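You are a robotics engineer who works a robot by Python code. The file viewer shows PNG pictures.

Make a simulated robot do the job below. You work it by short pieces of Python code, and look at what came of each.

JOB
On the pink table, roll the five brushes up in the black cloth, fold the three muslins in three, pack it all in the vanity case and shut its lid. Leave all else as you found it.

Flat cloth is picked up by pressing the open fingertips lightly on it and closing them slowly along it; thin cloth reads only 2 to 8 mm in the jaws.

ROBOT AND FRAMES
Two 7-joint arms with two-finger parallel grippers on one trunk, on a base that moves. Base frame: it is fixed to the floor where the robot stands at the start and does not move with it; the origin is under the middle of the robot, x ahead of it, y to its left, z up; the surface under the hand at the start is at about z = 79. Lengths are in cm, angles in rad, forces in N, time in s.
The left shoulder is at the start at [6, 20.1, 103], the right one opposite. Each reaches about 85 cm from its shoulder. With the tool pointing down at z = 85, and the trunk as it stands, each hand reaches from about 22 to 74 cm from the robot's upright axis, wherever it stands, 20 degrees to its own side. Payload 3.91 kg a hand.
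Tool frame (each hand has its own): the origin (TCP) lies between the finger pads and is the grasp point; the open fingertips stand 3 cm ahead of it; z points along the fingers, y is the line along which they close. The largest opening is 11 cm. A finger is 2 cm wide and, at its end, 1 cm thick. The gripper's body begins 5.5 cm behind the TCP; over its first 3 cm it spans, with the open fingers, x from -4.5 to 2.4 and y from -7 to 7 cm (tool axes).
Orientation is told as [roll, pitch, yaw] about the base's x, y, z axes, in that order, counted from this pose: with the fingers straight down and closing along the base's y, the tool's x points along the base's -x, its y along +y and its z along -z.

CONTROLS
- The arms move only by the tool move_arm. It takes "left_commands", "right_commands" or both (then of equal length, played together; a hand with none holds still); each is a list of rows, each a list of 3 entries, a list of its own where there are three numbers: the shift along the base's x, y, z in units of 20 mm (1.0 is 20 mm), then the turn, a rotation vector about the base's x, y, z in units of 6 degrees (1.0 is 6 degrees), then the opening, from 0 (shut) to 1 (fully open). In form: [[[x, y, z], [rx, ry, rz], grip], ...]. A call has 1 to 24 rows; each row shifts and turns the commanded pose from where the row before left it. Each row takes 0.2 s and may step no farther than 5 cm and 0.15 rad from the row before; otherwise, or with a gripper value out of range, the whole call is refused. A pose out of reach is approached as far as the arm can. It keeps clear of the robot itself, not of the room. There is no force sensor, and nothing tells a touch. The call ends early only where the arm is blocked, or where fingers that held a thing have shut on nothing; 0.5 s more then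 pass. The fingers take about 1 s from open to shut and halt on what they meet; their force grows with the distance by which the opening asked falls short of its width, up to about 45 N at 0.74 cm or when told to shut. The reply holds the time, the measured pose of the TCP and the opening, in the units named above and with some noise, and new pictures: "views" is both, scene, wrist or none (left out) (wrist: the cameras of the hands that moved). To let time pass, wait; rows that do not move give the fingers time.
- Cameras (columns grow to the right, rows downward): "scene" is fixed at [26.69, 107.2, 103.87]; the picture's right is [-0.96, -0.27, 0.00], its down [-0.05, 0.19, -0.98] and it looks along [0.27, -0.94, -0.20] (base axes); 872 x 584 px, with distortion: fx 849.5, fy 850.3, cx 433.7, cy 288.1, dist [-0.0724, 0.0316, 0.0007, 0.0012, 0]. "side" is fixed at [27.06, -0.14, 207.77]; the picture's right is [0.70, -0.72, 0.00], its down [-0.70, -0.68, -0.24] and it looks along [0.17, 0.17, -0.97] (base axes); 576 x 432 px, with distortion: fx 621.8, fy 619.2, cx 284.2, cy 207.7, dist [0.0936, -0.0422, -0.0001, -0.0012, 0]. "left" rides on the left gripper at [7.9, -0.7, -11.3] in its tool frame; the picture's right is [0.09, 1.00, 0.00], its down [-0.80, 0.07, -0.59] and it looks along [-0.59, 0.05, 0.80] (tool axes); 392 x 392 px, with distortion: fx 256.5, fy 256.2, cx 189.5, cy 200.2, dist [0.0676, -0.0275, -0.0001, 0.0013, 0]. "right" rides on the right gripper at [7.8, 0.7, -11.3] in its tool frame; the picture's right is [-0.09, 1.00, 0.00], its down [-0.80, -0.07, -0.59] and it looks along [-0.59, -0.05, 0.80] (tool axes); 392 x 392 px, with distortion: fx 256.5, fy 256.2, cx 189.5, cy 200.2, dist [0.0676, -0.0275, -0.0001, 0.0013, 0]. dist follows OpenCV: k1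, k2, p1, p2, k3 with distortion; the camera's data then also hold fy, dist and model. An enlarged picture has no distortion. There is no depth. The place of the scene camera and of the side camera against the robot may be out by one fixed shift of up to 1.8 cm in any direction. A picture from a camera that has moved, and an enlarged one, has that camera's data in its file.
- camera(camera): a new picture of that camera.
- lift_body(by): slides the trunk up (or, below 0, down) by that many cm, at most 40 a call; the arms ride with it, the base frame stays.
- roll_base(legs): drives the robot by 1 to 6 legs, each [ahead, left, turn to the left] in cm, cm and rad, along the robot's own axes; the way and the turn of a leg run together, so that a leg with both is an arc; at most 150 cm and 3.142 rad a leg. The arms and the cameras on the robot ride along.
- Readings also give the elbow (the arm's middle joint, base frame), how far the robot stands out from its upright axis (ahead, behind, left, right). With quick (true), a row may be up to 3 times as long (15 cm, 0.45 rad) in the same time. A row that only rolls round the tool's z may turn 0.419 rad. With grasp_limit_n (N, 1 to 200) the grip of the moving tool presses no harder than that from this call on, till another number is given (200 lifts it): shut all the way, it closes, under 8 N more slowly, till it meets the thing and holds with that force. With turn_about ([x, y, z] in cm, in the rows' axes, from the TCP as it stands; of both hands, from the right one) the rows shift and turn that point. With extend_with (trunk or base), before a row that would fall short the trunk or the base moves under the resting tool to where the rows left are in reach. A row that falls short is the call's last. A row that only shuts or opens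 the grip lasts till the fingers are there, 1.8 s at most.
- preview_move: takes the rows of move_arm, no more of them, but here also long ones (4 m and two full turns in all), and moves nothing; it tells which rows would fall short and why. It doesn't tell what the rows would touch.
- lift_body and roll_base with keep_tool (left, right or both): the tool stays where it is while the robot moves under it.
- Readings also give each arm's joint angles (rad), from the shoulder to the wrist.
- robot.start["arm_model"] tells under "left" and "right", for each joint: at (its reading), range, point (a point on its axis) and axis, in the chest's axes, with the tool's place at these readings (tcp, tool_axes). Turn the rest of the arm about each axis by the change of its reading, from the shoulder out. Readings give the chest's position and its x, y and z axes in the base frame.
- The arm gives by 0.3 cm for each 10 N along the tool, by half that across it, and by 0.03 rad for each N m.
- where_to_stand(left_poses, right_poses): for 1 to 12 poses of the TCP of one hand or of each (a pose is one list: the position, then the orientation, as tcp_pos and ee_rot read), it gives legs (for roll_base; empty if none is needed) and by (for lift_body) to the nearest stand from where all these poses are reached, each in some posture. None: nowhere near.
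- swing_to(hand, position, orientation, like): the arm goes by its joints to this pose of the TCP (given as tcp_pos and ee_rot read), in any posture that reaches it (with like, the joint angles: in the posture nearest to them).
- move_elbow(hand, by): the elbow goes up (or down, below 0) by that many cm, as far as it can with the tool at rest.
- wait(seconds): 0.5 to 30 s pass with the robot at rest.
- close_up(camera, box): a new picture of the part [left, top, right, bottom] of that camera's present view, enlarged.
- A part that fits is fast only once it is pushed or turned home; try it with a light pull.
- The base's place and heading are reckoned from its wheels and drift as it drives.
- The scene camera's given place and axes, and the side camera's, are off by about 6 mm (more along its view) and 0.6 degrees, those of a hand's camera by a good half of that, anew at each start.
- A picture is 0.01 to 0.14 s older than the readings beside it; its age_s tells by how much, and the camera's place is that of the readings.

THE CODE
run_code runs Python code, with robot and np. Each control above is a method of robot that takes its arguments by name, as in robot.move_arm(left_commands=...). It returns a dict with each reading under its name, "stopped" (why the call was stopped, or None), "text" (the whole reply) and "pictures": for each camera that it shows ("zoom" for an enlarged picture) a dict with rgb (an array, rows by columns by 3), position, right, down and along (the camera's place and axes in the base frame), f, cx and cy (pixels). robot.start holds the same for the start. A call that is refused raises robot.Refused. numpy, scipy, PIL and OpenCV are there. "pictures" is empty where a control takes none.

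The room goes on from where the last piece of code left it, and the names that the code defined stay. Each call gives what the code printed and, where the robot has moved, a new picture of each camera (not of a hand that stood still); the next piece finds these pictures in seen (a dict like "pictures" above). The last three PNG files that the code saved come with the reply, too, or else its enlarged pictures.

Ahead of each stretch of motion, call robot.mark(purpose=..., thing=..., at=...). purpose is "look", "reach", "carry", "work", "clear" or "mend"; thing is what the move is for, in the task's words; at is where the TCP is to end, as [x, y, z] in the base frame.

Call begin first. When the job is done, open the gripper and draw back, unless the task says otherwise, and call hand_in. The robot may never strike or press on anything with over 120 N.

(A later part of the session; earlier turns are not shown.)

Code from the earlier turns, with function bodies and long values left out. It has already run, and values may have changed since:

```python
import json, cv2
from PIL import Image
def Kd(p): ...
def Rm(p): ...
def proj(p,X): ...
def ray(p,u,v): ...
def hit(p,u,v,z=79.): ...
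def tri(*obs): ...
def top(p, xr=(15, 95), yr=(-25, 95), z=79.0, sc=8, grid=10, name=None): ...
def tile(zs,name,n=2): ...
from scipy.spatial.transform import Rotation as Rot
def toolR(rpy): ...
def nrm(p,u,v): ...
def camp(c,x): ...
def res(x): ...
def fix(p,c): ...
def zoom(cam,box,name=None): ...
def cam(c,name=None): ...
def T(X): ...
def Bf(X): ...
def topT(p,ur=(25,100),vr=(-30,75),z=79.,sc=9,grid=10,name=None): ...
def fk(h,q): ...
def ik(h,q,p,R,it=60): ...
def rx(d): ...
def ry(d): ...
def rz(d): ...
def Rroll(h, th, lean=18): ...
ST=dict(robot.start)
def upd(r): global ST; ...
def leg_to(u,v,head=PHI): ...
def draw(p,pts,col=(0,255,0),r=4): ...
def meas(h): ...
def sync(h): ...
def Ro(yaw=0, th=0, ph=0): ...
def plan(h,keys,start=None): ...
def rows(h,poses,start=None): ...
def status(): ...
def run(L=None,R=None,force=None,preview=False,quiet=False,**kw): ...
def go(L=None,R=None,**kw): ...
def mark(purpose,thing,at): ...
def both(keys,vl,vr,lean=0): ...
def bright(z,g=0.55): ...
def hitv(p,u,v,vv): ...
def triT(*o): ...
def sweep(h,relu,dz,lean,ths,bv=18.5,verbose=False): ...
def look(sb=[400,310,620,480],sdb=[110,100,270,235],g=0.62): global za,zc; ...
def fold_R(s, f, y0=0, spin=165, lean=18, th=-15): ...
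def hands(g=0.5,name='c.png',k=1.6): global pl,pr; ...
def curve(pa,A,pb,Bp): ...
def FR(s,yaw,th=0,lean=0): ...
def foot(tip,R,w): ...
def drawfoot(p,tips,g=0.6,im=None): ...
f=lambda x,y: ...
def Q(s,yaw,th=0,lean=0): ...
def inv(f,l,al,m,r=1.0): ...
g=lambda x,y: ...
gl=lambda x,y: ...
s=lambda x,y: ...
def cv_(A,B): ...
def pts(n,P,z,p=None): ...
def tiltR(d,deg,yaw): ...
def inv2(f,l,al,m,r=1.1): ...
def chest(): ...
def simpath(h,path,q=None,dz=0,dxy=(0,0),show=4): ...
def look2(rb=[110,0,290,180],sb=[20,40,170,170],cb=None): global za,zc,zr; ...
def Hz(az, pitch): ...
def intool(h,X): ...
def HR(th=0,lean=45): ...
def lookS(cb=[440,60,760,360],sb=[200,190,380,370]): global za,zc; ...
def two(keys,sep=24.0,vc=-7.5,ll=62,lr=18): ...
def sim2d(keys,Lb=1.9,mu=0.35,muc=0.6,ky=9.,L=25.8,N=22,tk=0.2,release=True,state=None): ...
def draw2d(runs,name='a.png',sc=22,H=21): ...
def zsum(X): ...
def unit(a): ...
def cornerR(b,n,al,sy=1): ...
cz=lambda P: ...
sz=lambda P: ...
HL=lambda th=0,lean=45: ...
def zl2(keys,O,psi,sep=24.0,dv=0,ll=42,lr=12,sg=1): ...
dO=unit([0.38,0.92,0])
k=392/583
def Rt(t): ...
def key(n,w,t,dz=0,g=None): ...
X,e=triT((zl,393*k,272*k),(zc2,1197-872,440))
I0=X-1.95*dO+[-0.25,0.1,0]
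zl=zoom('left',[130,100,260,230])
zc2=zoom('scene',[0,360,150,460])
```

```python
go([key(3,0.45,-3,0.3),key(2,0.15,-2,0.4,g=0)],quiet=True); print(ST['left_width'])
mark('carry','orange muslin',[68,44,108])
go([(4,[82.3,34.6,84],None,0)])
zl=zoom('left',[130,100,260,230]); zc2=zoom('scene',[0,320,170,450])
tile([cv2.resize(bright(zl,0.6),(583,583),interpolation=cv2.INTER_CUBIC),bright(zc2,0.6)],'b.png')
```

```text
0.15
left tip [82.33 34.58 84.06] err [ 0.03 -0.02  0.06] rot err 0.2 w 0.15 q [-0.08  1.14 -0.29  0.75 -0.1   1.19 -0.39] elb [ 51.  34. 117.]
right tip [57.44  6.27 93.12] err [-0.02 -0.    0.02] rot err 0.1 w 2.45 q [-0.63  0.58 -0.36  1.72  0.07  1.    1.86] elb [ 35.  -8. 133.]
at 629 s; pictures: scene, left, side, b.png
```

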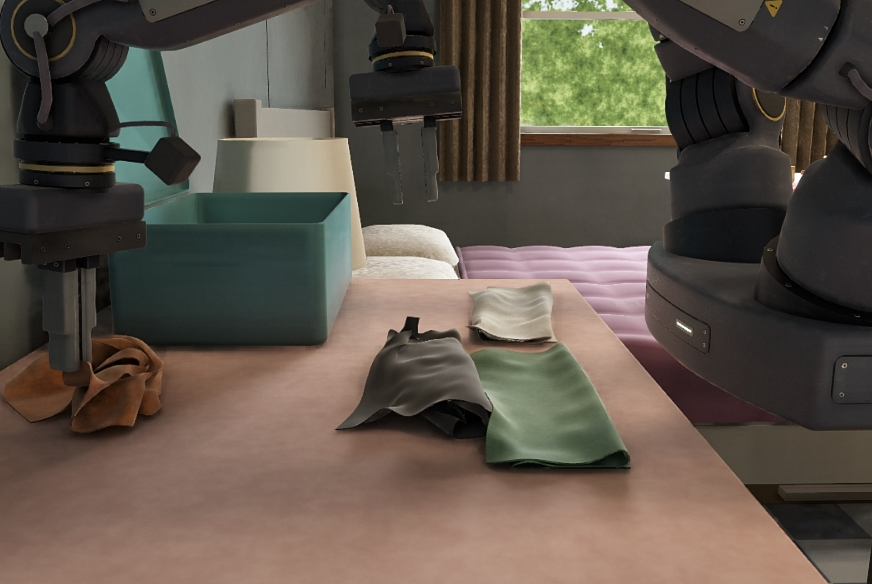

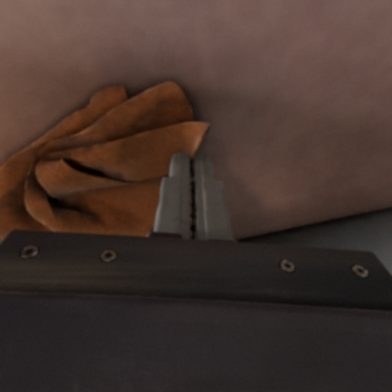

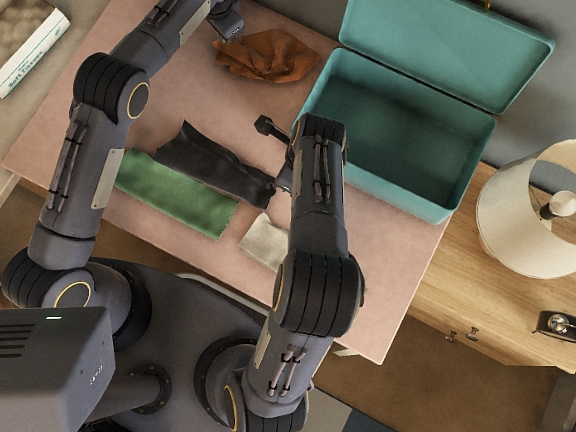

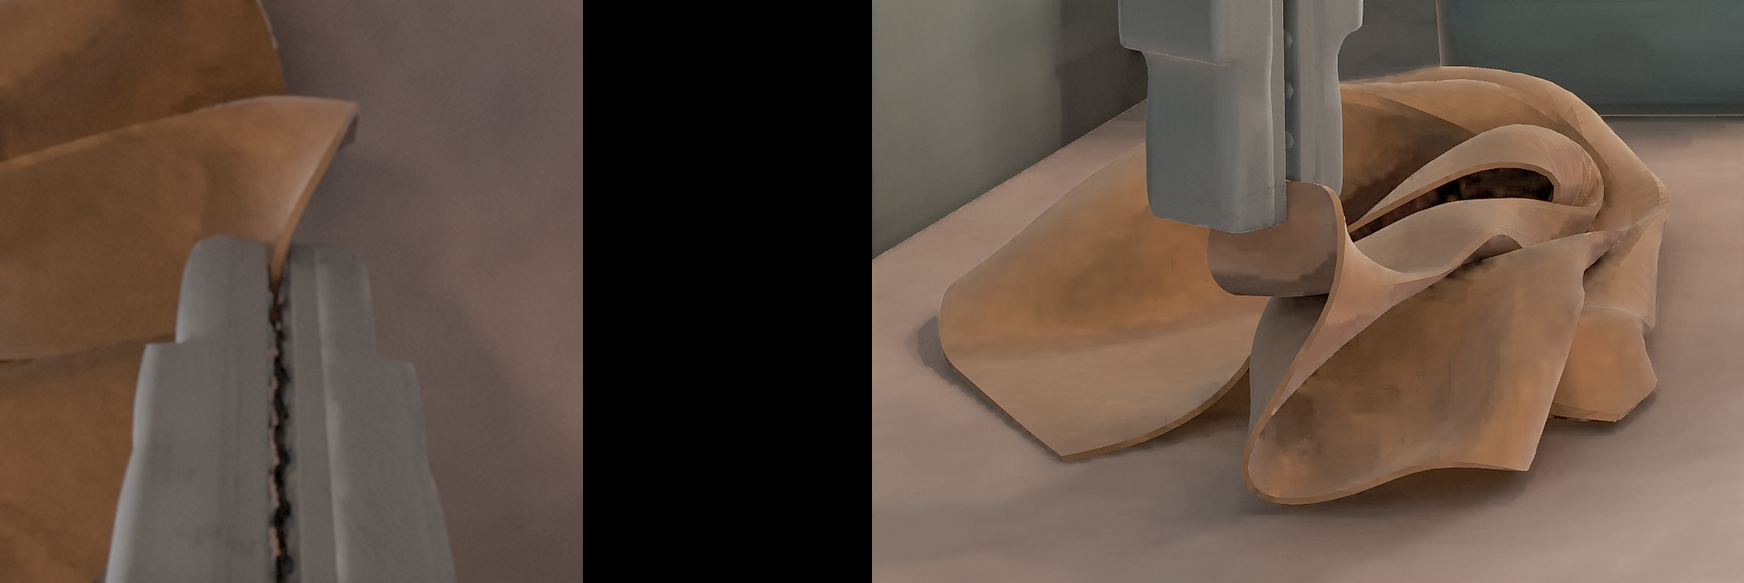

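```python
KL=[(8,[77,39,96],Ro(35,-12,-8),0),(9,[70,46,108],Ro(95,-25,-15),0)]
KR=[(17,[55,22,97],Hz(72,14),2.5)]
print(simpath('left',plan('left',KL),show=17)[1],simpath('right',plan('right',KR),show=17)[1])
go(KL,KR)
upd(robot.wait(seconds=2.0))
look2(rb=[110,0,290,180],sb=[90,0,250,130],cb=[60,100,430,520])
```

```text
16 [ 70.  46. 108.] q [-0.79  0.4  -1.1   1.5  -0.16  0.88  1.53] e 0.000 elb [ 31.  32. 135.] wr [ 60.  40. 129.]
16 [55. 22. 97.] q [ 0.01  0.7   0.42  2.24  2.2   0.63 -0.09] e 0.000 elb [ 43. -19. 126.] wr [ 48.   0. 103.]
0.8426792352824914 0.4147807537499144
left tip [ 70.06  45.97 108.  ] err [ 0.06 -0.03  0.  ] rot err 0.3 w 0.15 q [-0.79  0.46 -1.12  1.48 -0.1   0.88  1.52] elb [ 31.  32. 135.]
right tip [54.99 21.98 97.03] err [-0.01 -0.02  0.03] rot err 0.4 w 2.45 q [ 0.05  0.71  0.41  2.23  2.12  0.63 -0.05] elb [ 42. -19. 127.]
at 636 s; pictures: scene, right, left, side, c.png, a.png, b.png
```

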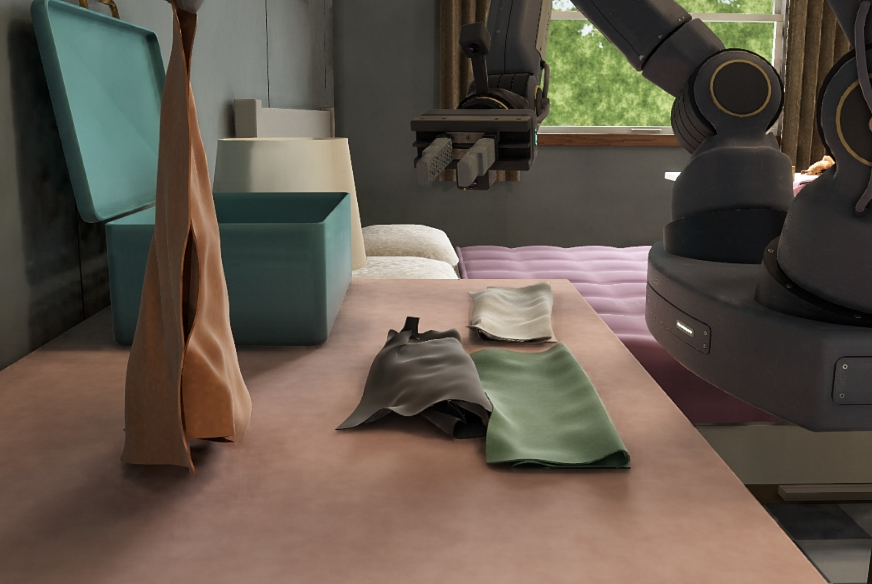

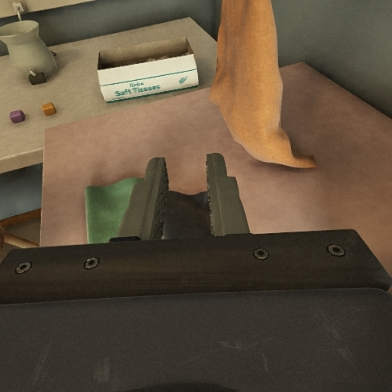

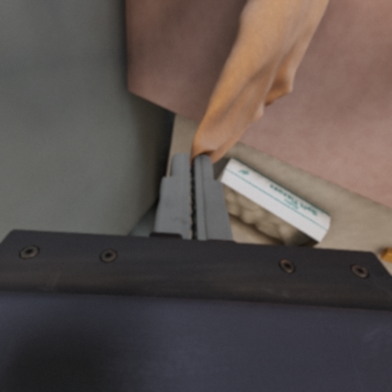

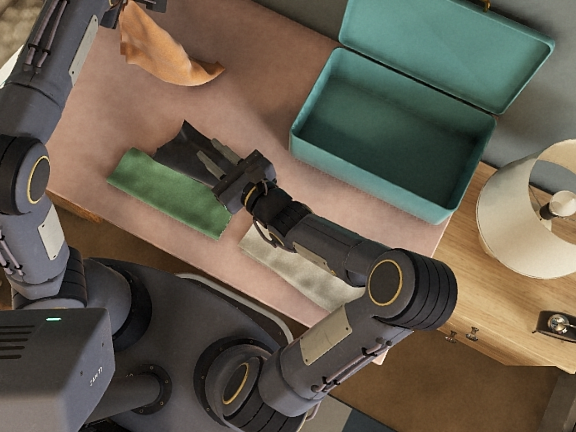

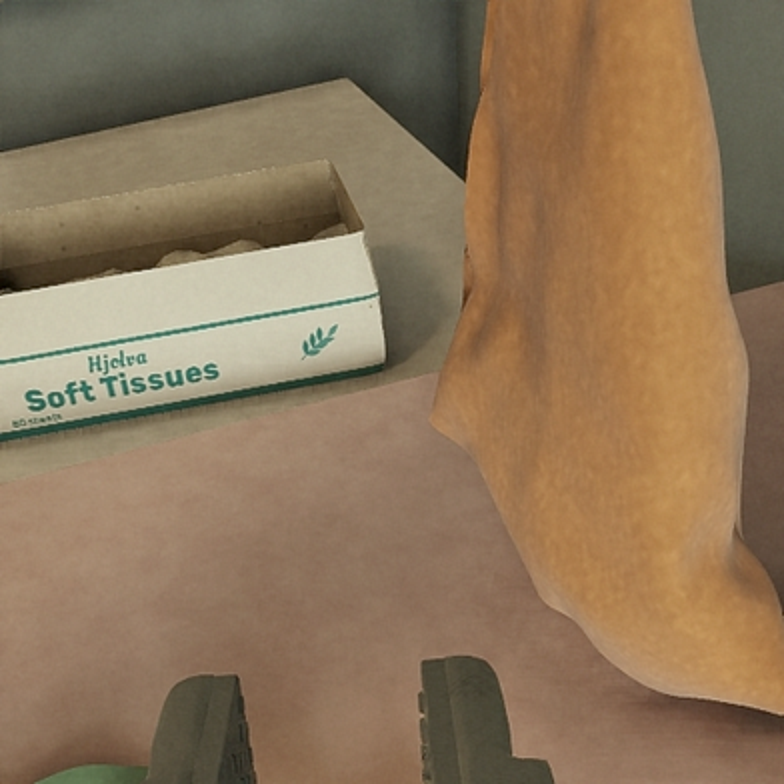

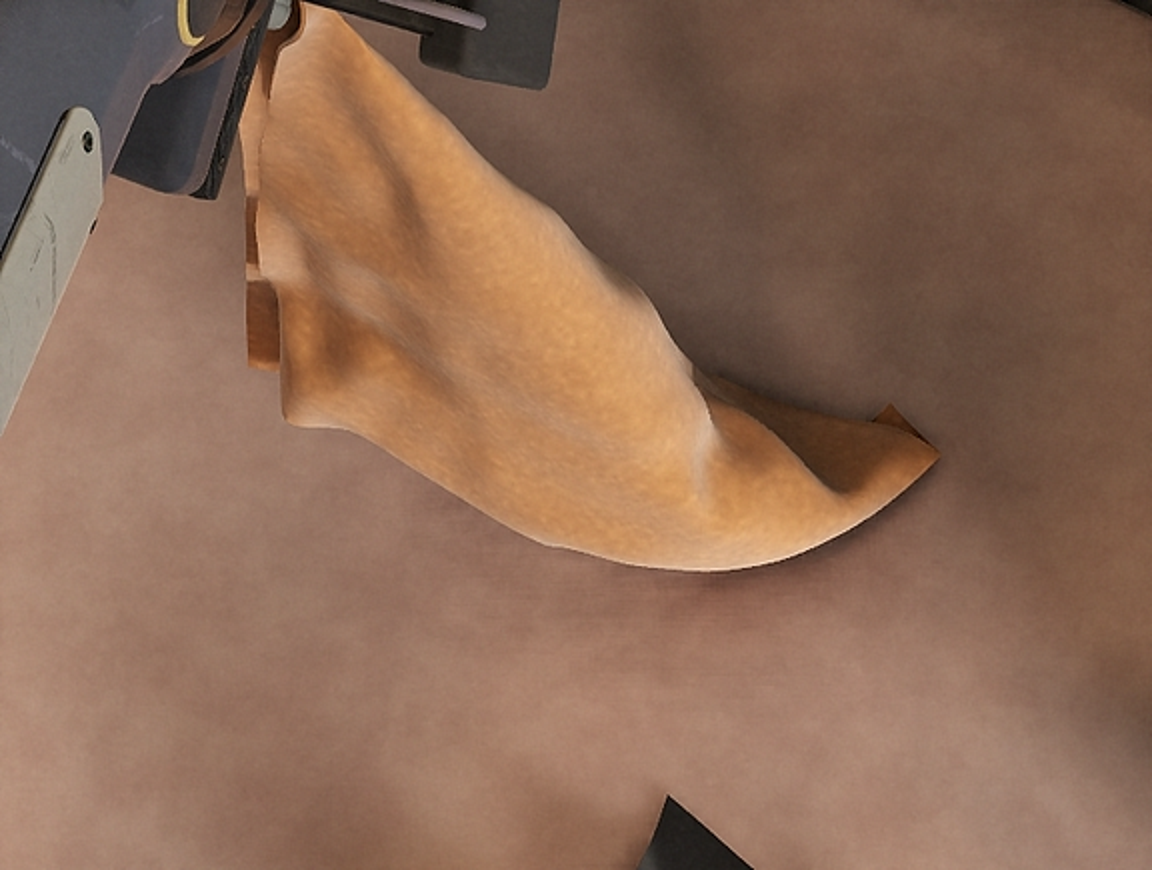

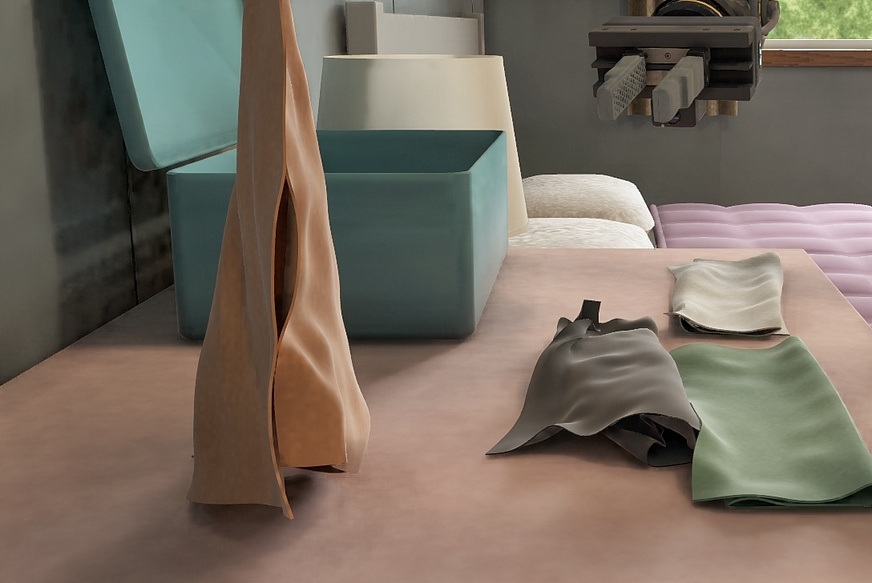

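```python
zc=zoom('scene',[90,360,290,500]); Image.fromarray(bright(zc,0.7)).save('b.png')
za=zoom('side',[105,15,185,80]); Image.fromarray(bright(za,0.8)).resize((1152,870),Image.BICUBIC).save('a.png')
zl=zoom('left',[180,0,340,170]); Image.fromarray(bright(zl,0.75)).resize((784,784),Image.BICUBIC).save('c.png')
```

```text
at 636 s; pictures: b.png, a.png, c.png
```

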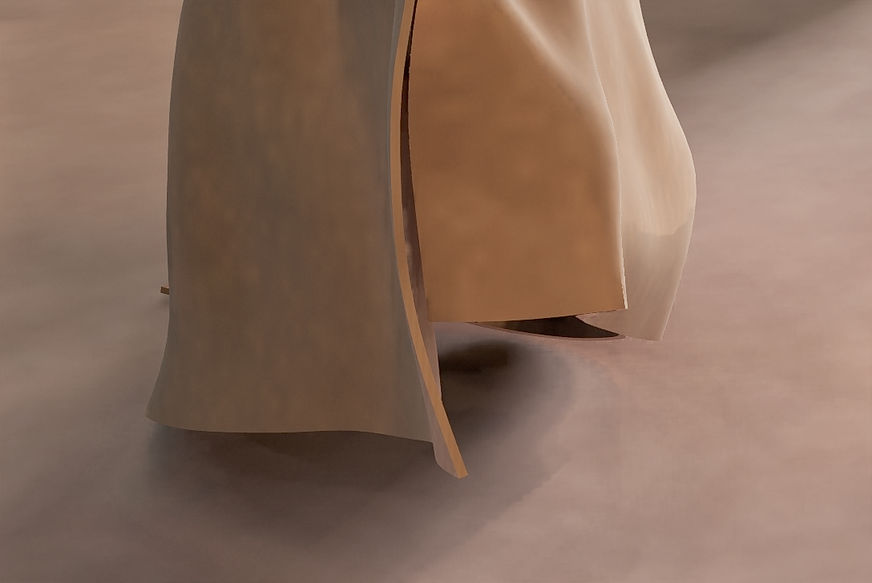

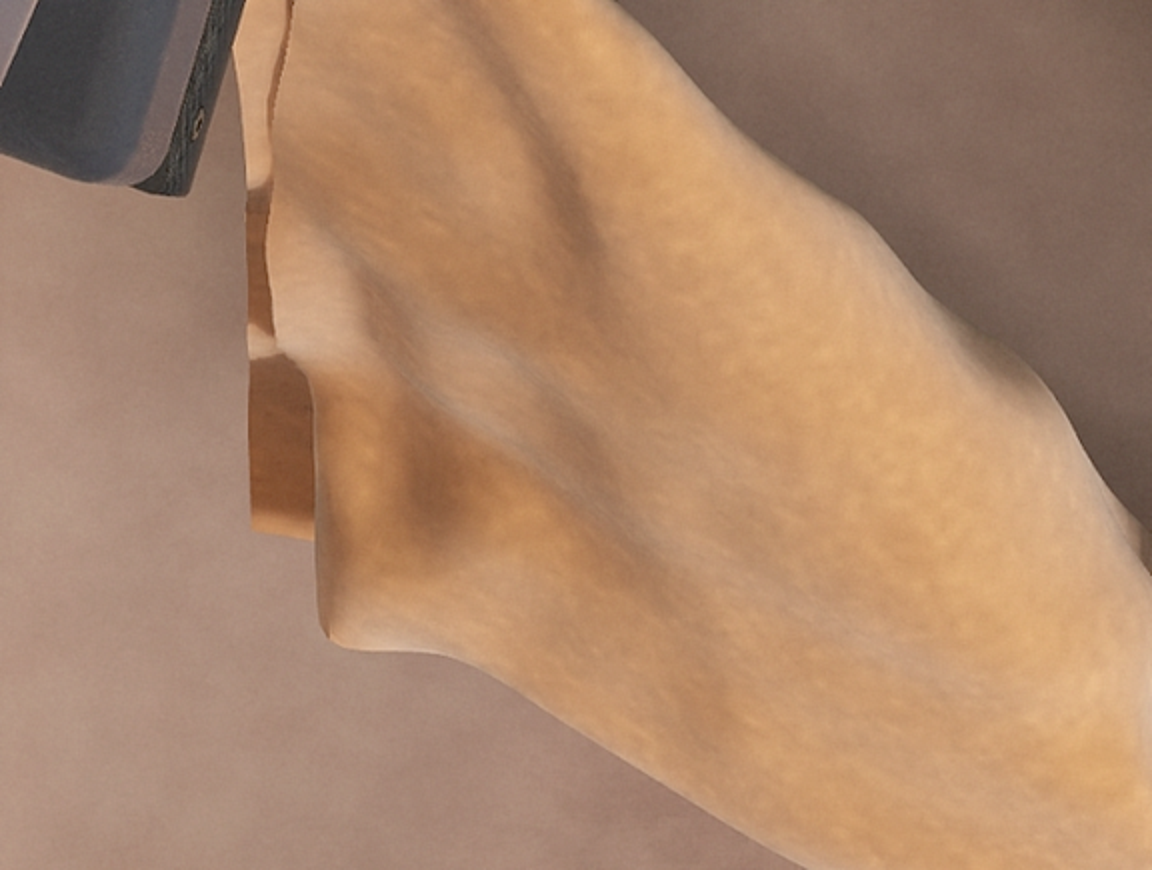

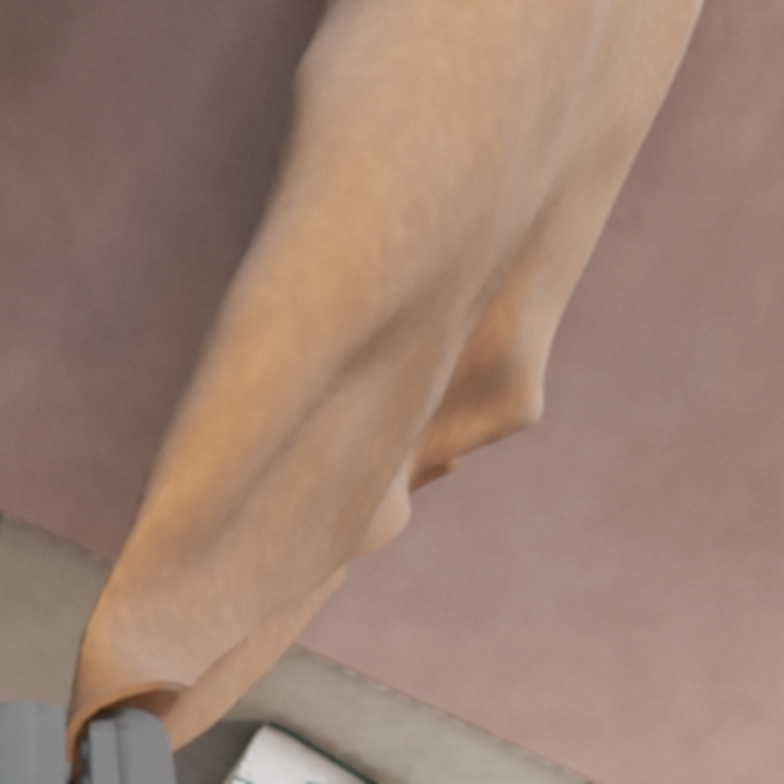

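```python
KL=[(6,[72,47,116.5],Ro(40,-28,-8),0),(6,[74,48,116.8],Ro(-45,-30,-3),0),(6,[75,49,116.3],Ro(-120,-30,0),0),(7,[69.5,43.5,109],Ro(-128,-25,0),0)]
P=plan('left',KL); print(simpath('left',P,show=6)[1], max(np.linalg.norm(Rot.from_matrix(a[1]@b[1].T).as_rotvec()) for a,b in zip(P[1:],P[:-1])))
mark('carry','orange muslin',KL[-1][1])
go(KL,quick=True)
upd(robot.wait(seconds=2.0))
look2(rb=[110,0,290,180],sb=[90,0,250,130],cb=[60,100,430,520])
```

```text
5 [ 72.  47. 116.] q [-0.54  0.33 -0.84  1.17 -0.09  1.14  0.47] e 0.000 elb [ 31.  36. 135.] wr [ 61.  44. 137.]
11 [ 74.  48. 117.] q [-0.25  0.34 -0.53  1.07 -0.06  1.16 -1.06] e 0.000 elb [ 32.  38. 134.] wr [ 62.  47. 137.]
17 [ 75.  49. 116.] q [-0.04  0.36 -0.31  1.   -0.07  1.19 -2.4 ] e 0.000 elb [ 34.  40. 133.] wr [ 63.  49. 137.]
23 [ 70.  44. 110.] q [-0.15  0.22 -0.3   1.41 -0.2   1.02 -2.36] e 0.000 elb [ 29.  40. 134.] wr [ 60.  44. 131.]
24 [ 70.  44. 109.] q [-0.16  0.22 -0.3   1.44 -0.22  1.01 -2.36] e 0.000 elb [ 29.  40. 134.] wr [ 60.  44. 130.]
0.5908610463415815 0.2470989369105691
left tip [ 69.54  43.44 109.03] err [ 0.04 -0.06  0.03] rot err 0.1 w 0.15 q [-0.13  0.24 -0.24  1.44 -0.26  1.   -2.3 ] elb [ 28.  42. 134.]
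right tip [54.99 21.99 97.02] err [-0.01 -0.01  0.02] rot err 0.3 w 2.45 q [ 0.05  0.71  0.41  2.22  2.12  0.63 -0.05] elb [ 42. -19. 127.]
at 644 s; pictures: scene, left, side, c.png, a.png, b.png
```

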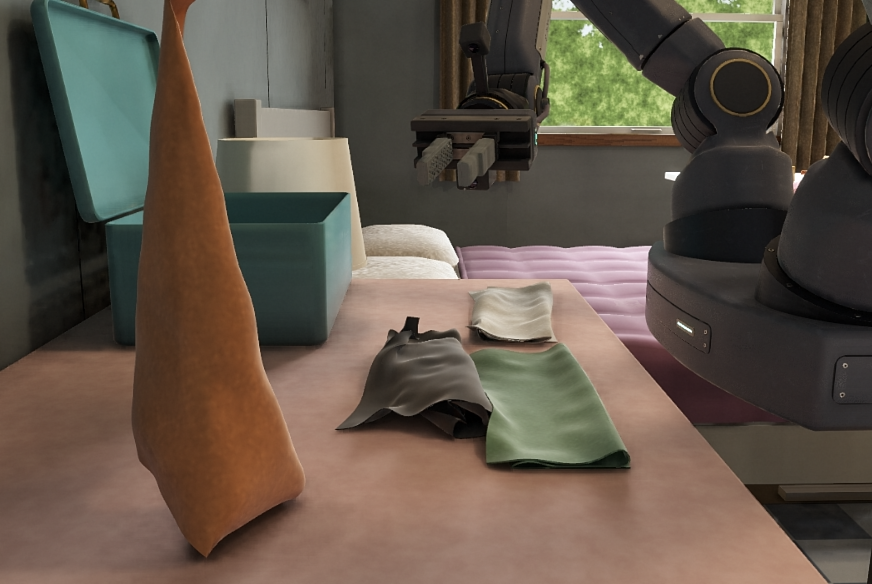

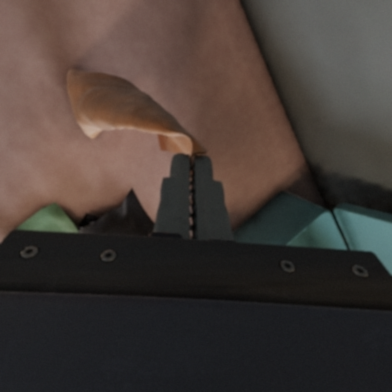

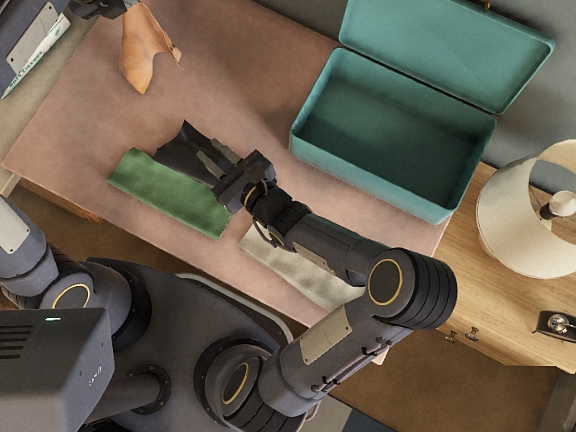

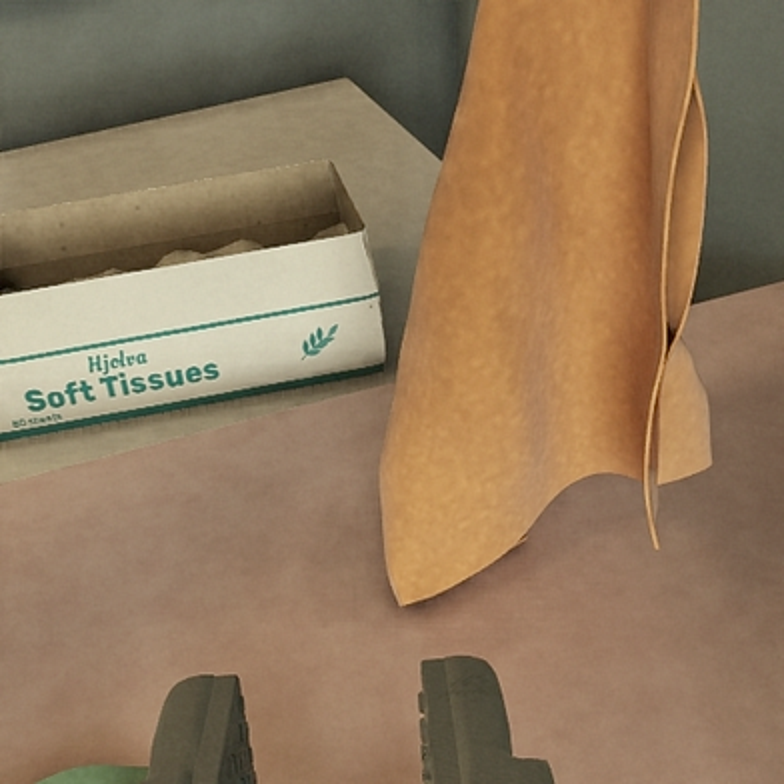

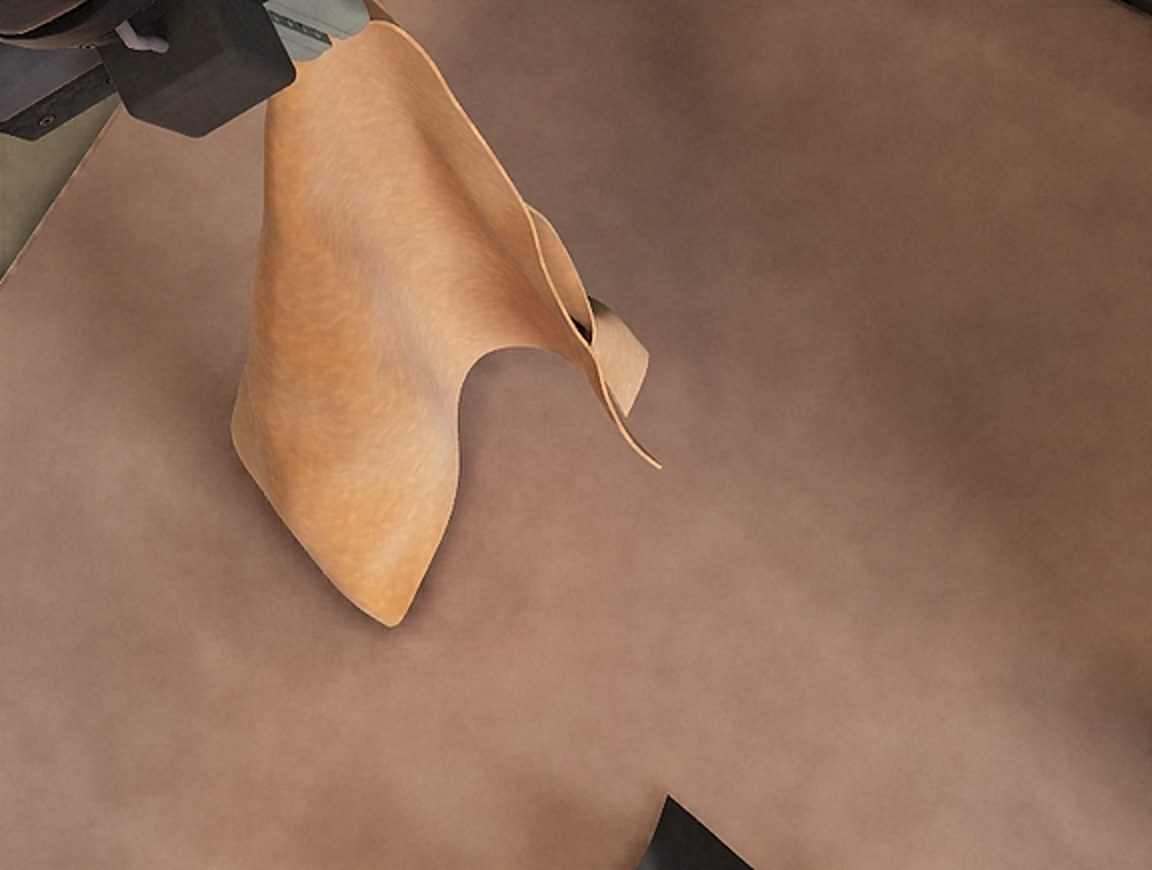

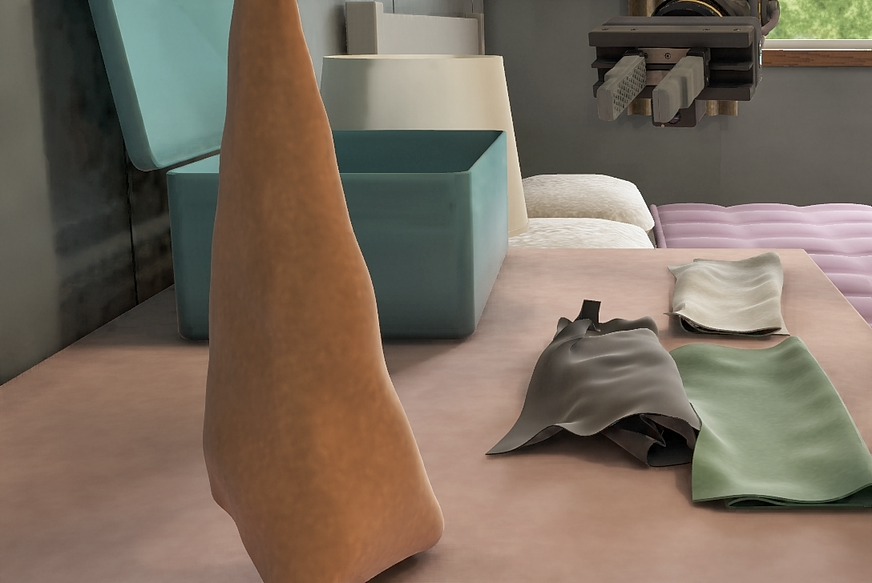

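```python
zr=zoom('right',[230,70,290,140]); za=zoom('side',[155,35,200,78])
tile([cv2.resize(bright(zr,0.85),(784,784),interpolation=cv2.INTER_CUBIC),cv2.resize(bright(za,0.85),(1038,784),interpolation=cv2.INTER_CUBIC)],'a.png')
```

```text
at 644 s; pictures: none, as the robot has not moved
```

View a.png

```text
The path a.png is not an absolute path, it should start with `/`. Maybe you meant /a.png?
```

```python
zr=zoom('right',[230,70,290,140]); za=zoom('side',[155,35,200,78])
Image.fromarray(bright(zr,0.85)).resize((784,784),Image.BICUBIC).save('c.png'); Image.fromarray(bright(za,0.85)).resize((1152,870),Image.BICUBIC).save('a.png')
```

```text
at 644 s; pictures: c.png, a.png
```

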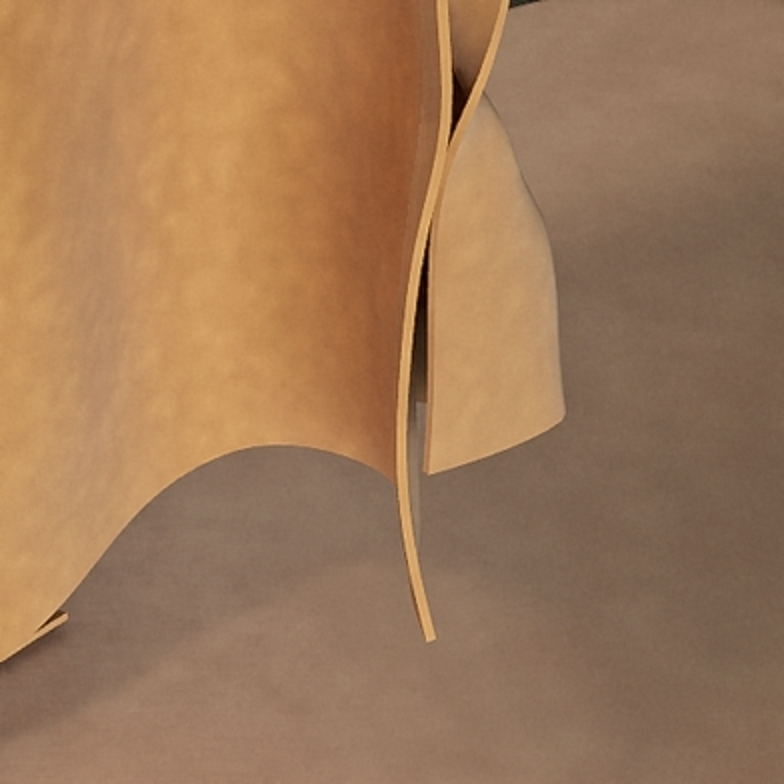

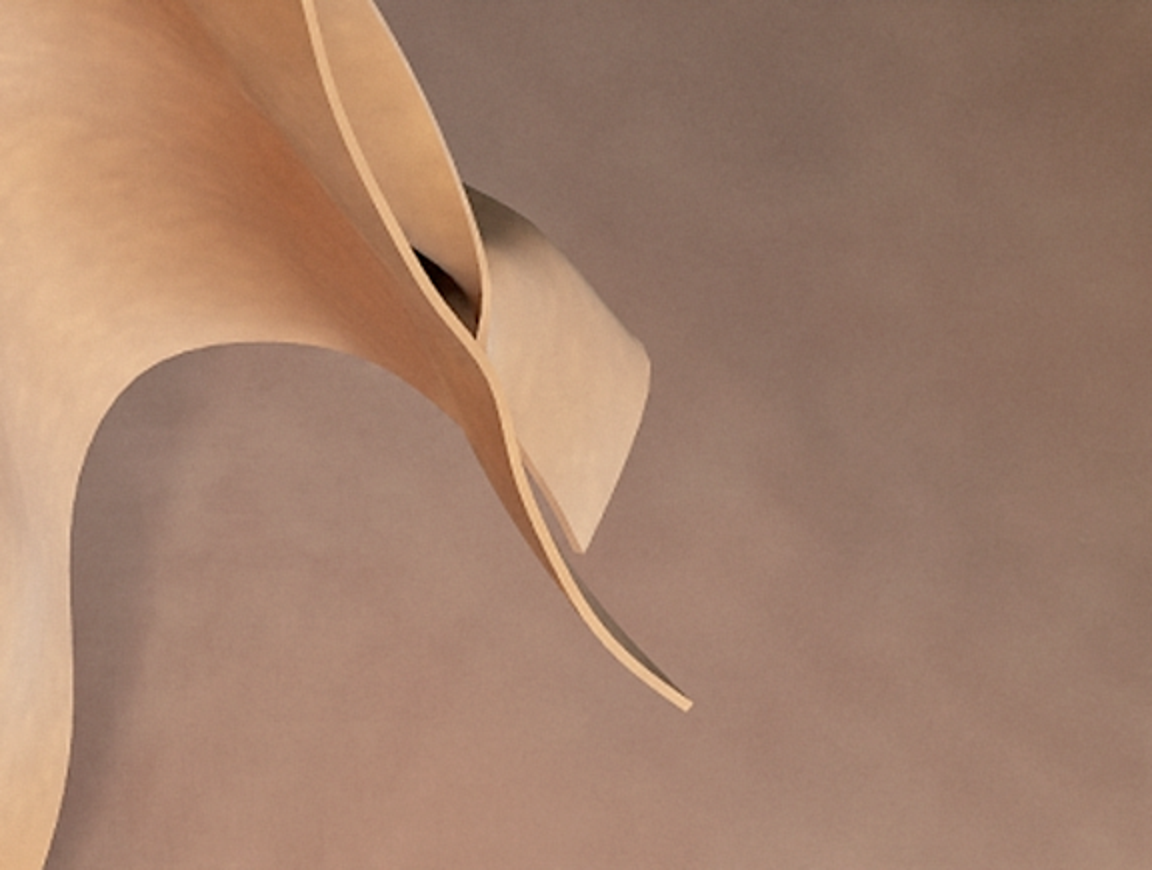

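```python
X2,e=triT((zr,431/2,640/2),(za,689/2,707/2)); print('P2',X2,e,np.linalg.norm(X2-meas('left')[0]))
X3,e=triT((zr,427/2,473/2),(za,580/2,551/2)); print('other',X3,e)
print('other bend',triT((zr,565/2,413/2),(za,651/2,368/2)))
print('cross',triT((zr,441/2,170/2),(za,480/2,350/2)))
print('hem pt',triT((zr,397/2,482/2),(za,465/2,428/2)))
print('hem top',triT((zr,280/2,444/2),(za,260/2,342/2)))
for X,e in curve(zr,np.array([(415,580),(403,500),(403,400),(412,300)])/2,za,np.array([(689,707),(620,655),(570,585),(530,495),(500,400),(480,350)])/2): print(X,round(e,2))
```

```text
P2 [71.46 38.61 84.29] [0.05, 0.05] 25.30319459812726
other [71.86 39.86 85.96] [0.05, 0.05]
other bend (array([74.04, 40.2 , 86.02]), [0.09, 0.09])
cross (array([71.81, 40.33, 89.86]), [0.01, 0.01])
hem pt (array([73.25, 42.51, 83.91]), [0.01, 0.01])
hem top (array([73.3 , 45.47, 82.9 ]), [0.21, 0.21])
[71.04 38.47 85.43] 0.0
[70.64 38.39 86.77] 0.0
[69.87 37.54 88.82] 0.0
[69.06 36.4  90.87] 0.0
at 644 s; pictures: none, as the robot has not moved
```

```python
R_=Hz(68,20); t1=X2+R_@[0.45,0,1.15]+[0,0,0.05]
K=[(9,t1-5*R_[:,2],R_,2.2),(4,t1,None,2.0)]
print(simpath('right',plan('right',K),show=13)[1])
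mark('reach','orange muslin',t1)
go(None,K)
zr=zoom('right',[130,80,260,210]); za=zoom('side',[150,35,210,90])
Image.fromarray(bright(zr,0.85)).resize((784,784),Image.BICUBIC).save('c.png'); Image.fromarray(bright(za,0.85)).resize((1152,870),Image.BICUBIC).save('a.png')
```

```text
12 [72. 40. 84.] q [-0.25  1.4   0.43  1.27  2.06  0.27  0.05] e 0.001 elb [ 54.  -4. 110.] wr [64. 19. 92.]
0.46184628895598046
left tip [ 69.53  43.59 108.99] err [ 0.03  0.09 -0.01] rot err 0.1 w 0.15 q [-0.13  0.24 -0.24  1.44 -0.26  1.   -2.31] elb [ 28.  42. 134.]
right tip [71.96 39.8  84.32] err [ 0.04  0.04 -0.05] rot err 0.1 w 2.15 q [-0.23  1.41  0.43  1.26  1.98  0.29  0.13] elb [ 53.  -4. 110.]
at 647 s; pictures: scene, right, side, c.png, a.png
```

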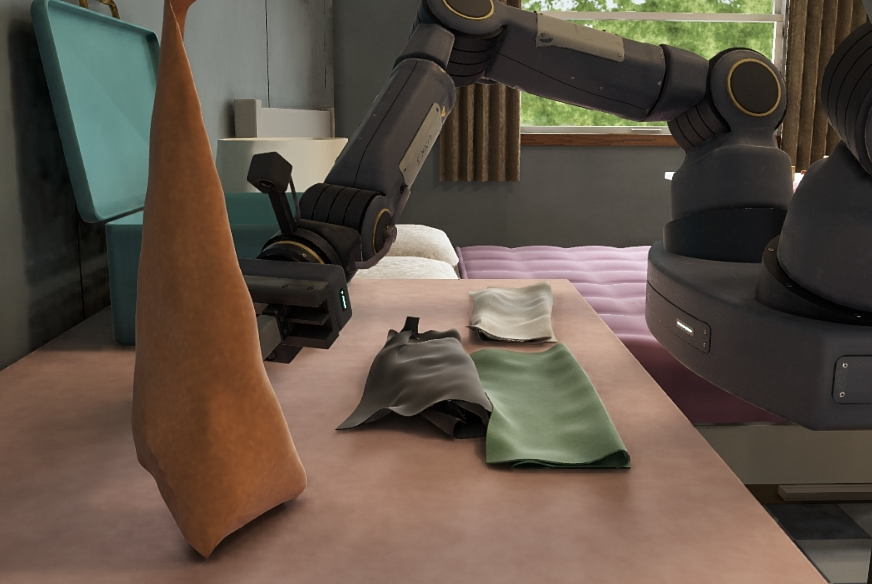

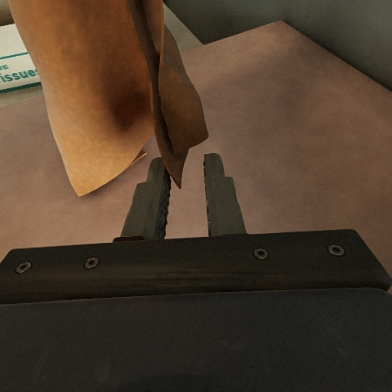

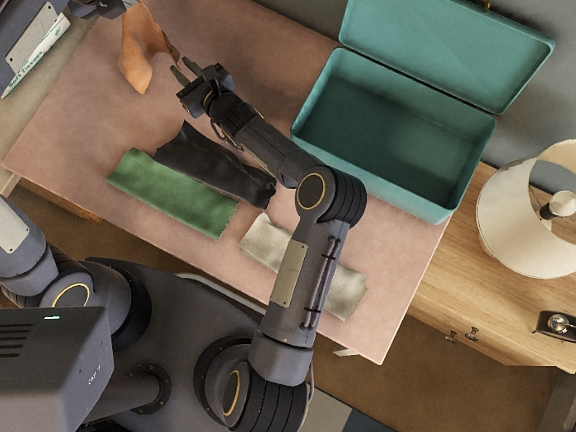

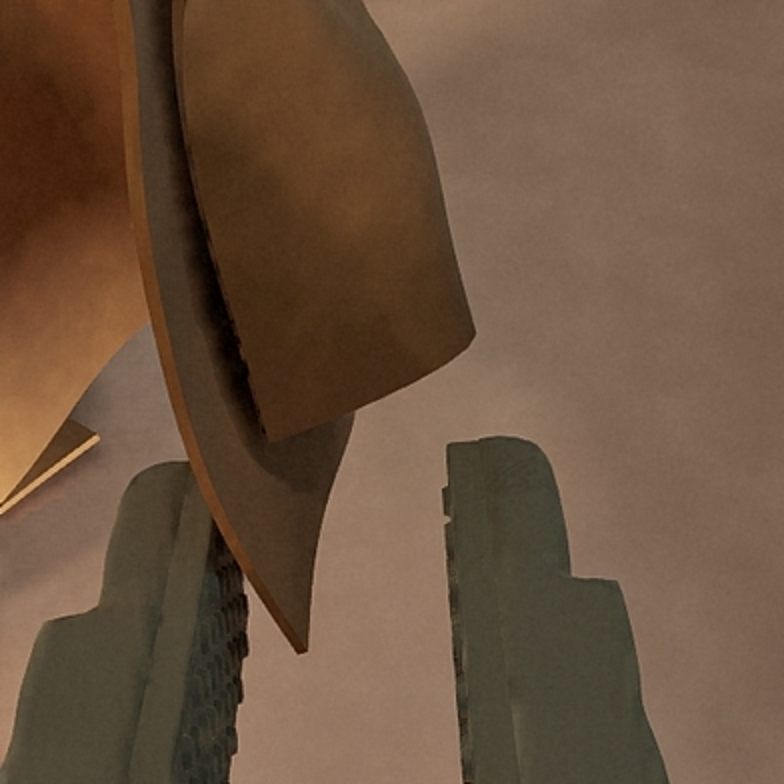

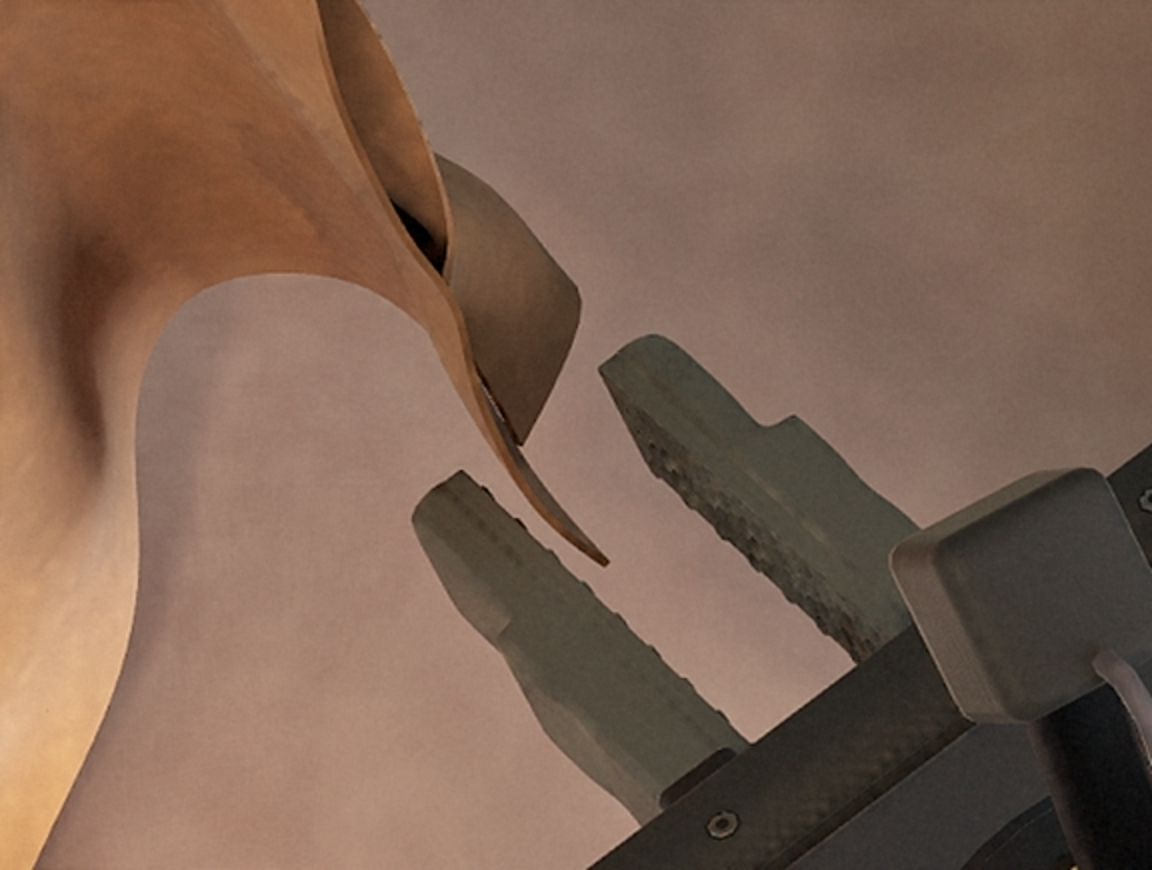

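```python
for n,a_,b_ in (('tip',(303,653),(607,565)),('other',(267,443),(522,446))):
    X,e=triT((zr,a_[0]/2,a_[1]/2),(za,b_[0]/2,b_[1]/2)); print(n,X,e,intool('right',X))
```

```text
tip [70.94 38.61 84.48] [0.13, 0.13] [-0.36 -0.49 -1.45]
other [71.33 39.9  86.05] [0.14, 0.14] [ 1.57 -0.62 -0.72]
at 647 s; pictures: none, as the robot has not moved
```

```python
go(None,[(3,t1+R_@[-0.05,-0.4,-0.1],None,0.6),(2,None,None,0)],quiet=True); print(ST['right_width'])
vc=33.5
KL=[(6,[70,48,114],Q(1,110,-25,15),0),(7,[70,48,114],HL(-18,38),0),(6,[69,vc+12.0,107],HL(-10,52),0)]
KR=[(6,[69,35,96],Hz(78,28),0),(7,[68.5,26,108],HR(-12,35),0),(6,[69,vc-12.0,107],HR(-10,14),0)]
PL,PR=plan('left',KL),plan('right',KR)
print(np.array([np.linalg.norm(a[0]-b[0]) for a,b in zip(PL,PR)]))
print(simpath('left',PL,show=7)[1],simpath('right',PR,show=7)[1])
r=go(KL,KR,preview=True)
zr=zoom('right',[130,80,260,210]); Image.fromarray(bright(zr,0.85)).resize((784,784),Image.BICUBIC).save('c.png')
```

```text
0.17
[24.55 24.12 23.74 23.37 22.93 22.23 21.35 20.69 20.41 20.57 21.14 21.95 22.85 23.51 23.78 23.85 23.86 23.9  24.  ]
6 [ 70.  48. 114.] q [ 0.15  0.33 -0.25  1.04  0.23  1.41 -2.38] e 0.000 elb [ 33.  43. 132.] wr [ 61.  55. 134.]
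13 [ 70.  48. 114.] q [ 0.38  0.57 -0.2   0.71  0.57  1.82 -2.11] e 0.000 elb [ 39.  46. 127.] wr [ 65.  63. 131.]
18 [ 69.  46. 107.] q [ 0.44  0.65 -0.16  0.86  0.66  1.82 -2.16] e 0.001 elb [ 40.  48. 125.] wr [ 66.  64. 121.]
6 [69. 34. 98.] q [-0.54  0.93 -0.01  1.37  1.01  0.53  1.41] e 0.000 elb [ 45.  -4. 126.] wr [ 65.  14. 110.]
13 [ 69.  25. 108.] q [-0.85  0.77 -0.45  1.14  0.44  1.05  1.86] e 0.000 elb [ 37.  -2. 131.] wr [ 64.  13. 128.]
18 [ 69.  22. 107.] q [-0.92  0.87 -0.58  0.98  0.26  1.29  2.  ] e 0.000 elb [ 37.   2. 130.] wr [ 65.  16. 129.]
0.18428367877407537 0.7024309963448134
left rows 19 max step 1.77 0.083
right rows 19 max step 2.75 0.077
every row is in reach
at 651 s; pictures: scene, right, side, c.png
```

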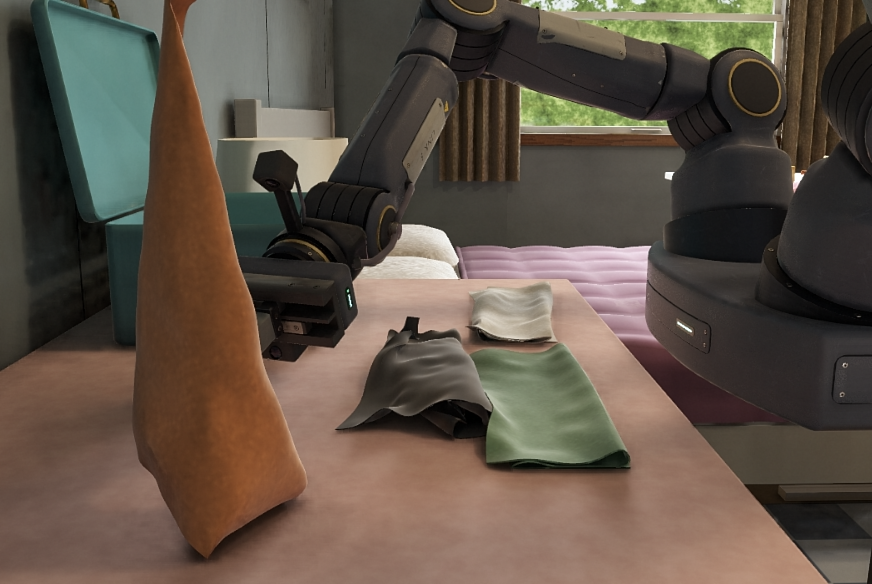

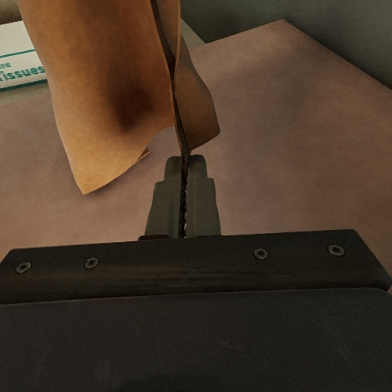

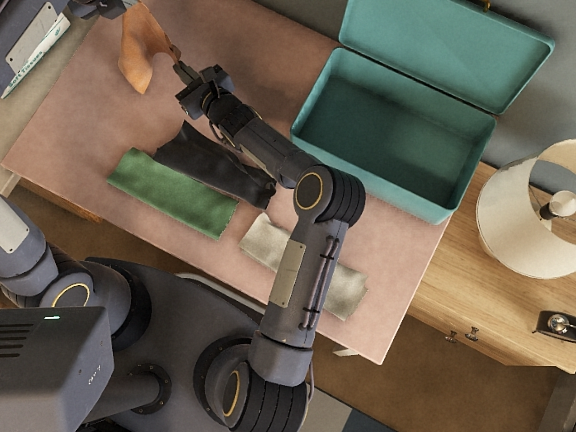

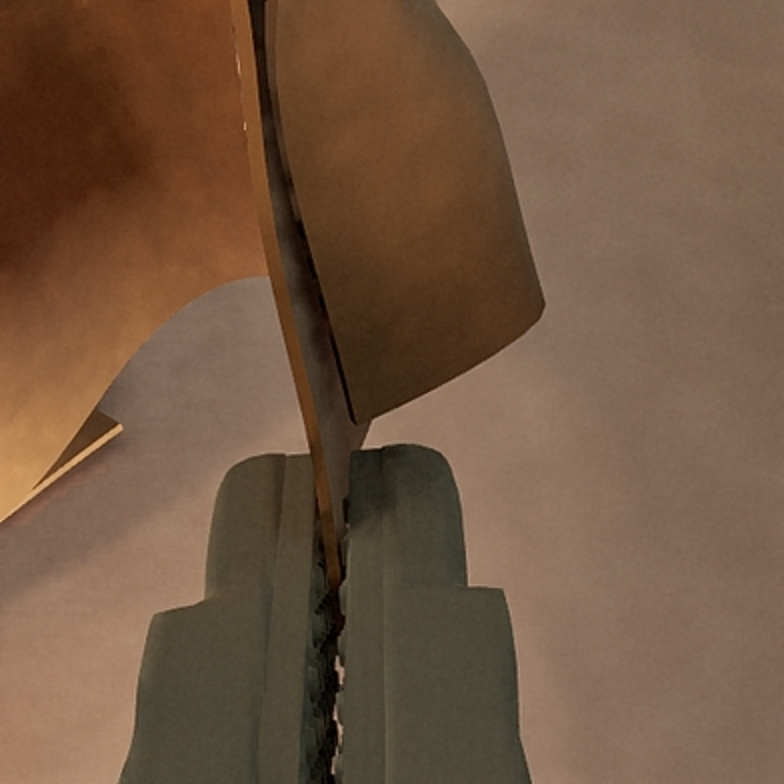

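```python
KL[2]=(6,[69,vc+12.0,107],HL(-15,52),0)
mark('carry','orange muslin',KL[-1][1])
go(KL,KR)
upd(robot.wait(seconds=1.5))
lookS(cb=[60,100,400,540],sb=[100,10,300,160]); hands(0.75,k=2.2)
```

```text
left tip [ 69.04  45.59 106.97] err [ 0.04  0.09 -0.03] rot err 0.4 w 0.15 q [ 0.43  0.62 -0.15  0.94  0.67  1.72 -2.23] elb [ 38.  48. 126.]
right tip [ 68.98  21.51 107.14] err [-0.02  0.01  0.14] rot err 0.4 w 0.17 q [-0.88  0.86 -0.56  0.99  0.24  1.27  1.98] elb [ 37.   2. 130.]
at 657 s; pictures: scene, right, left, side, a.png, b.png, c.png
```

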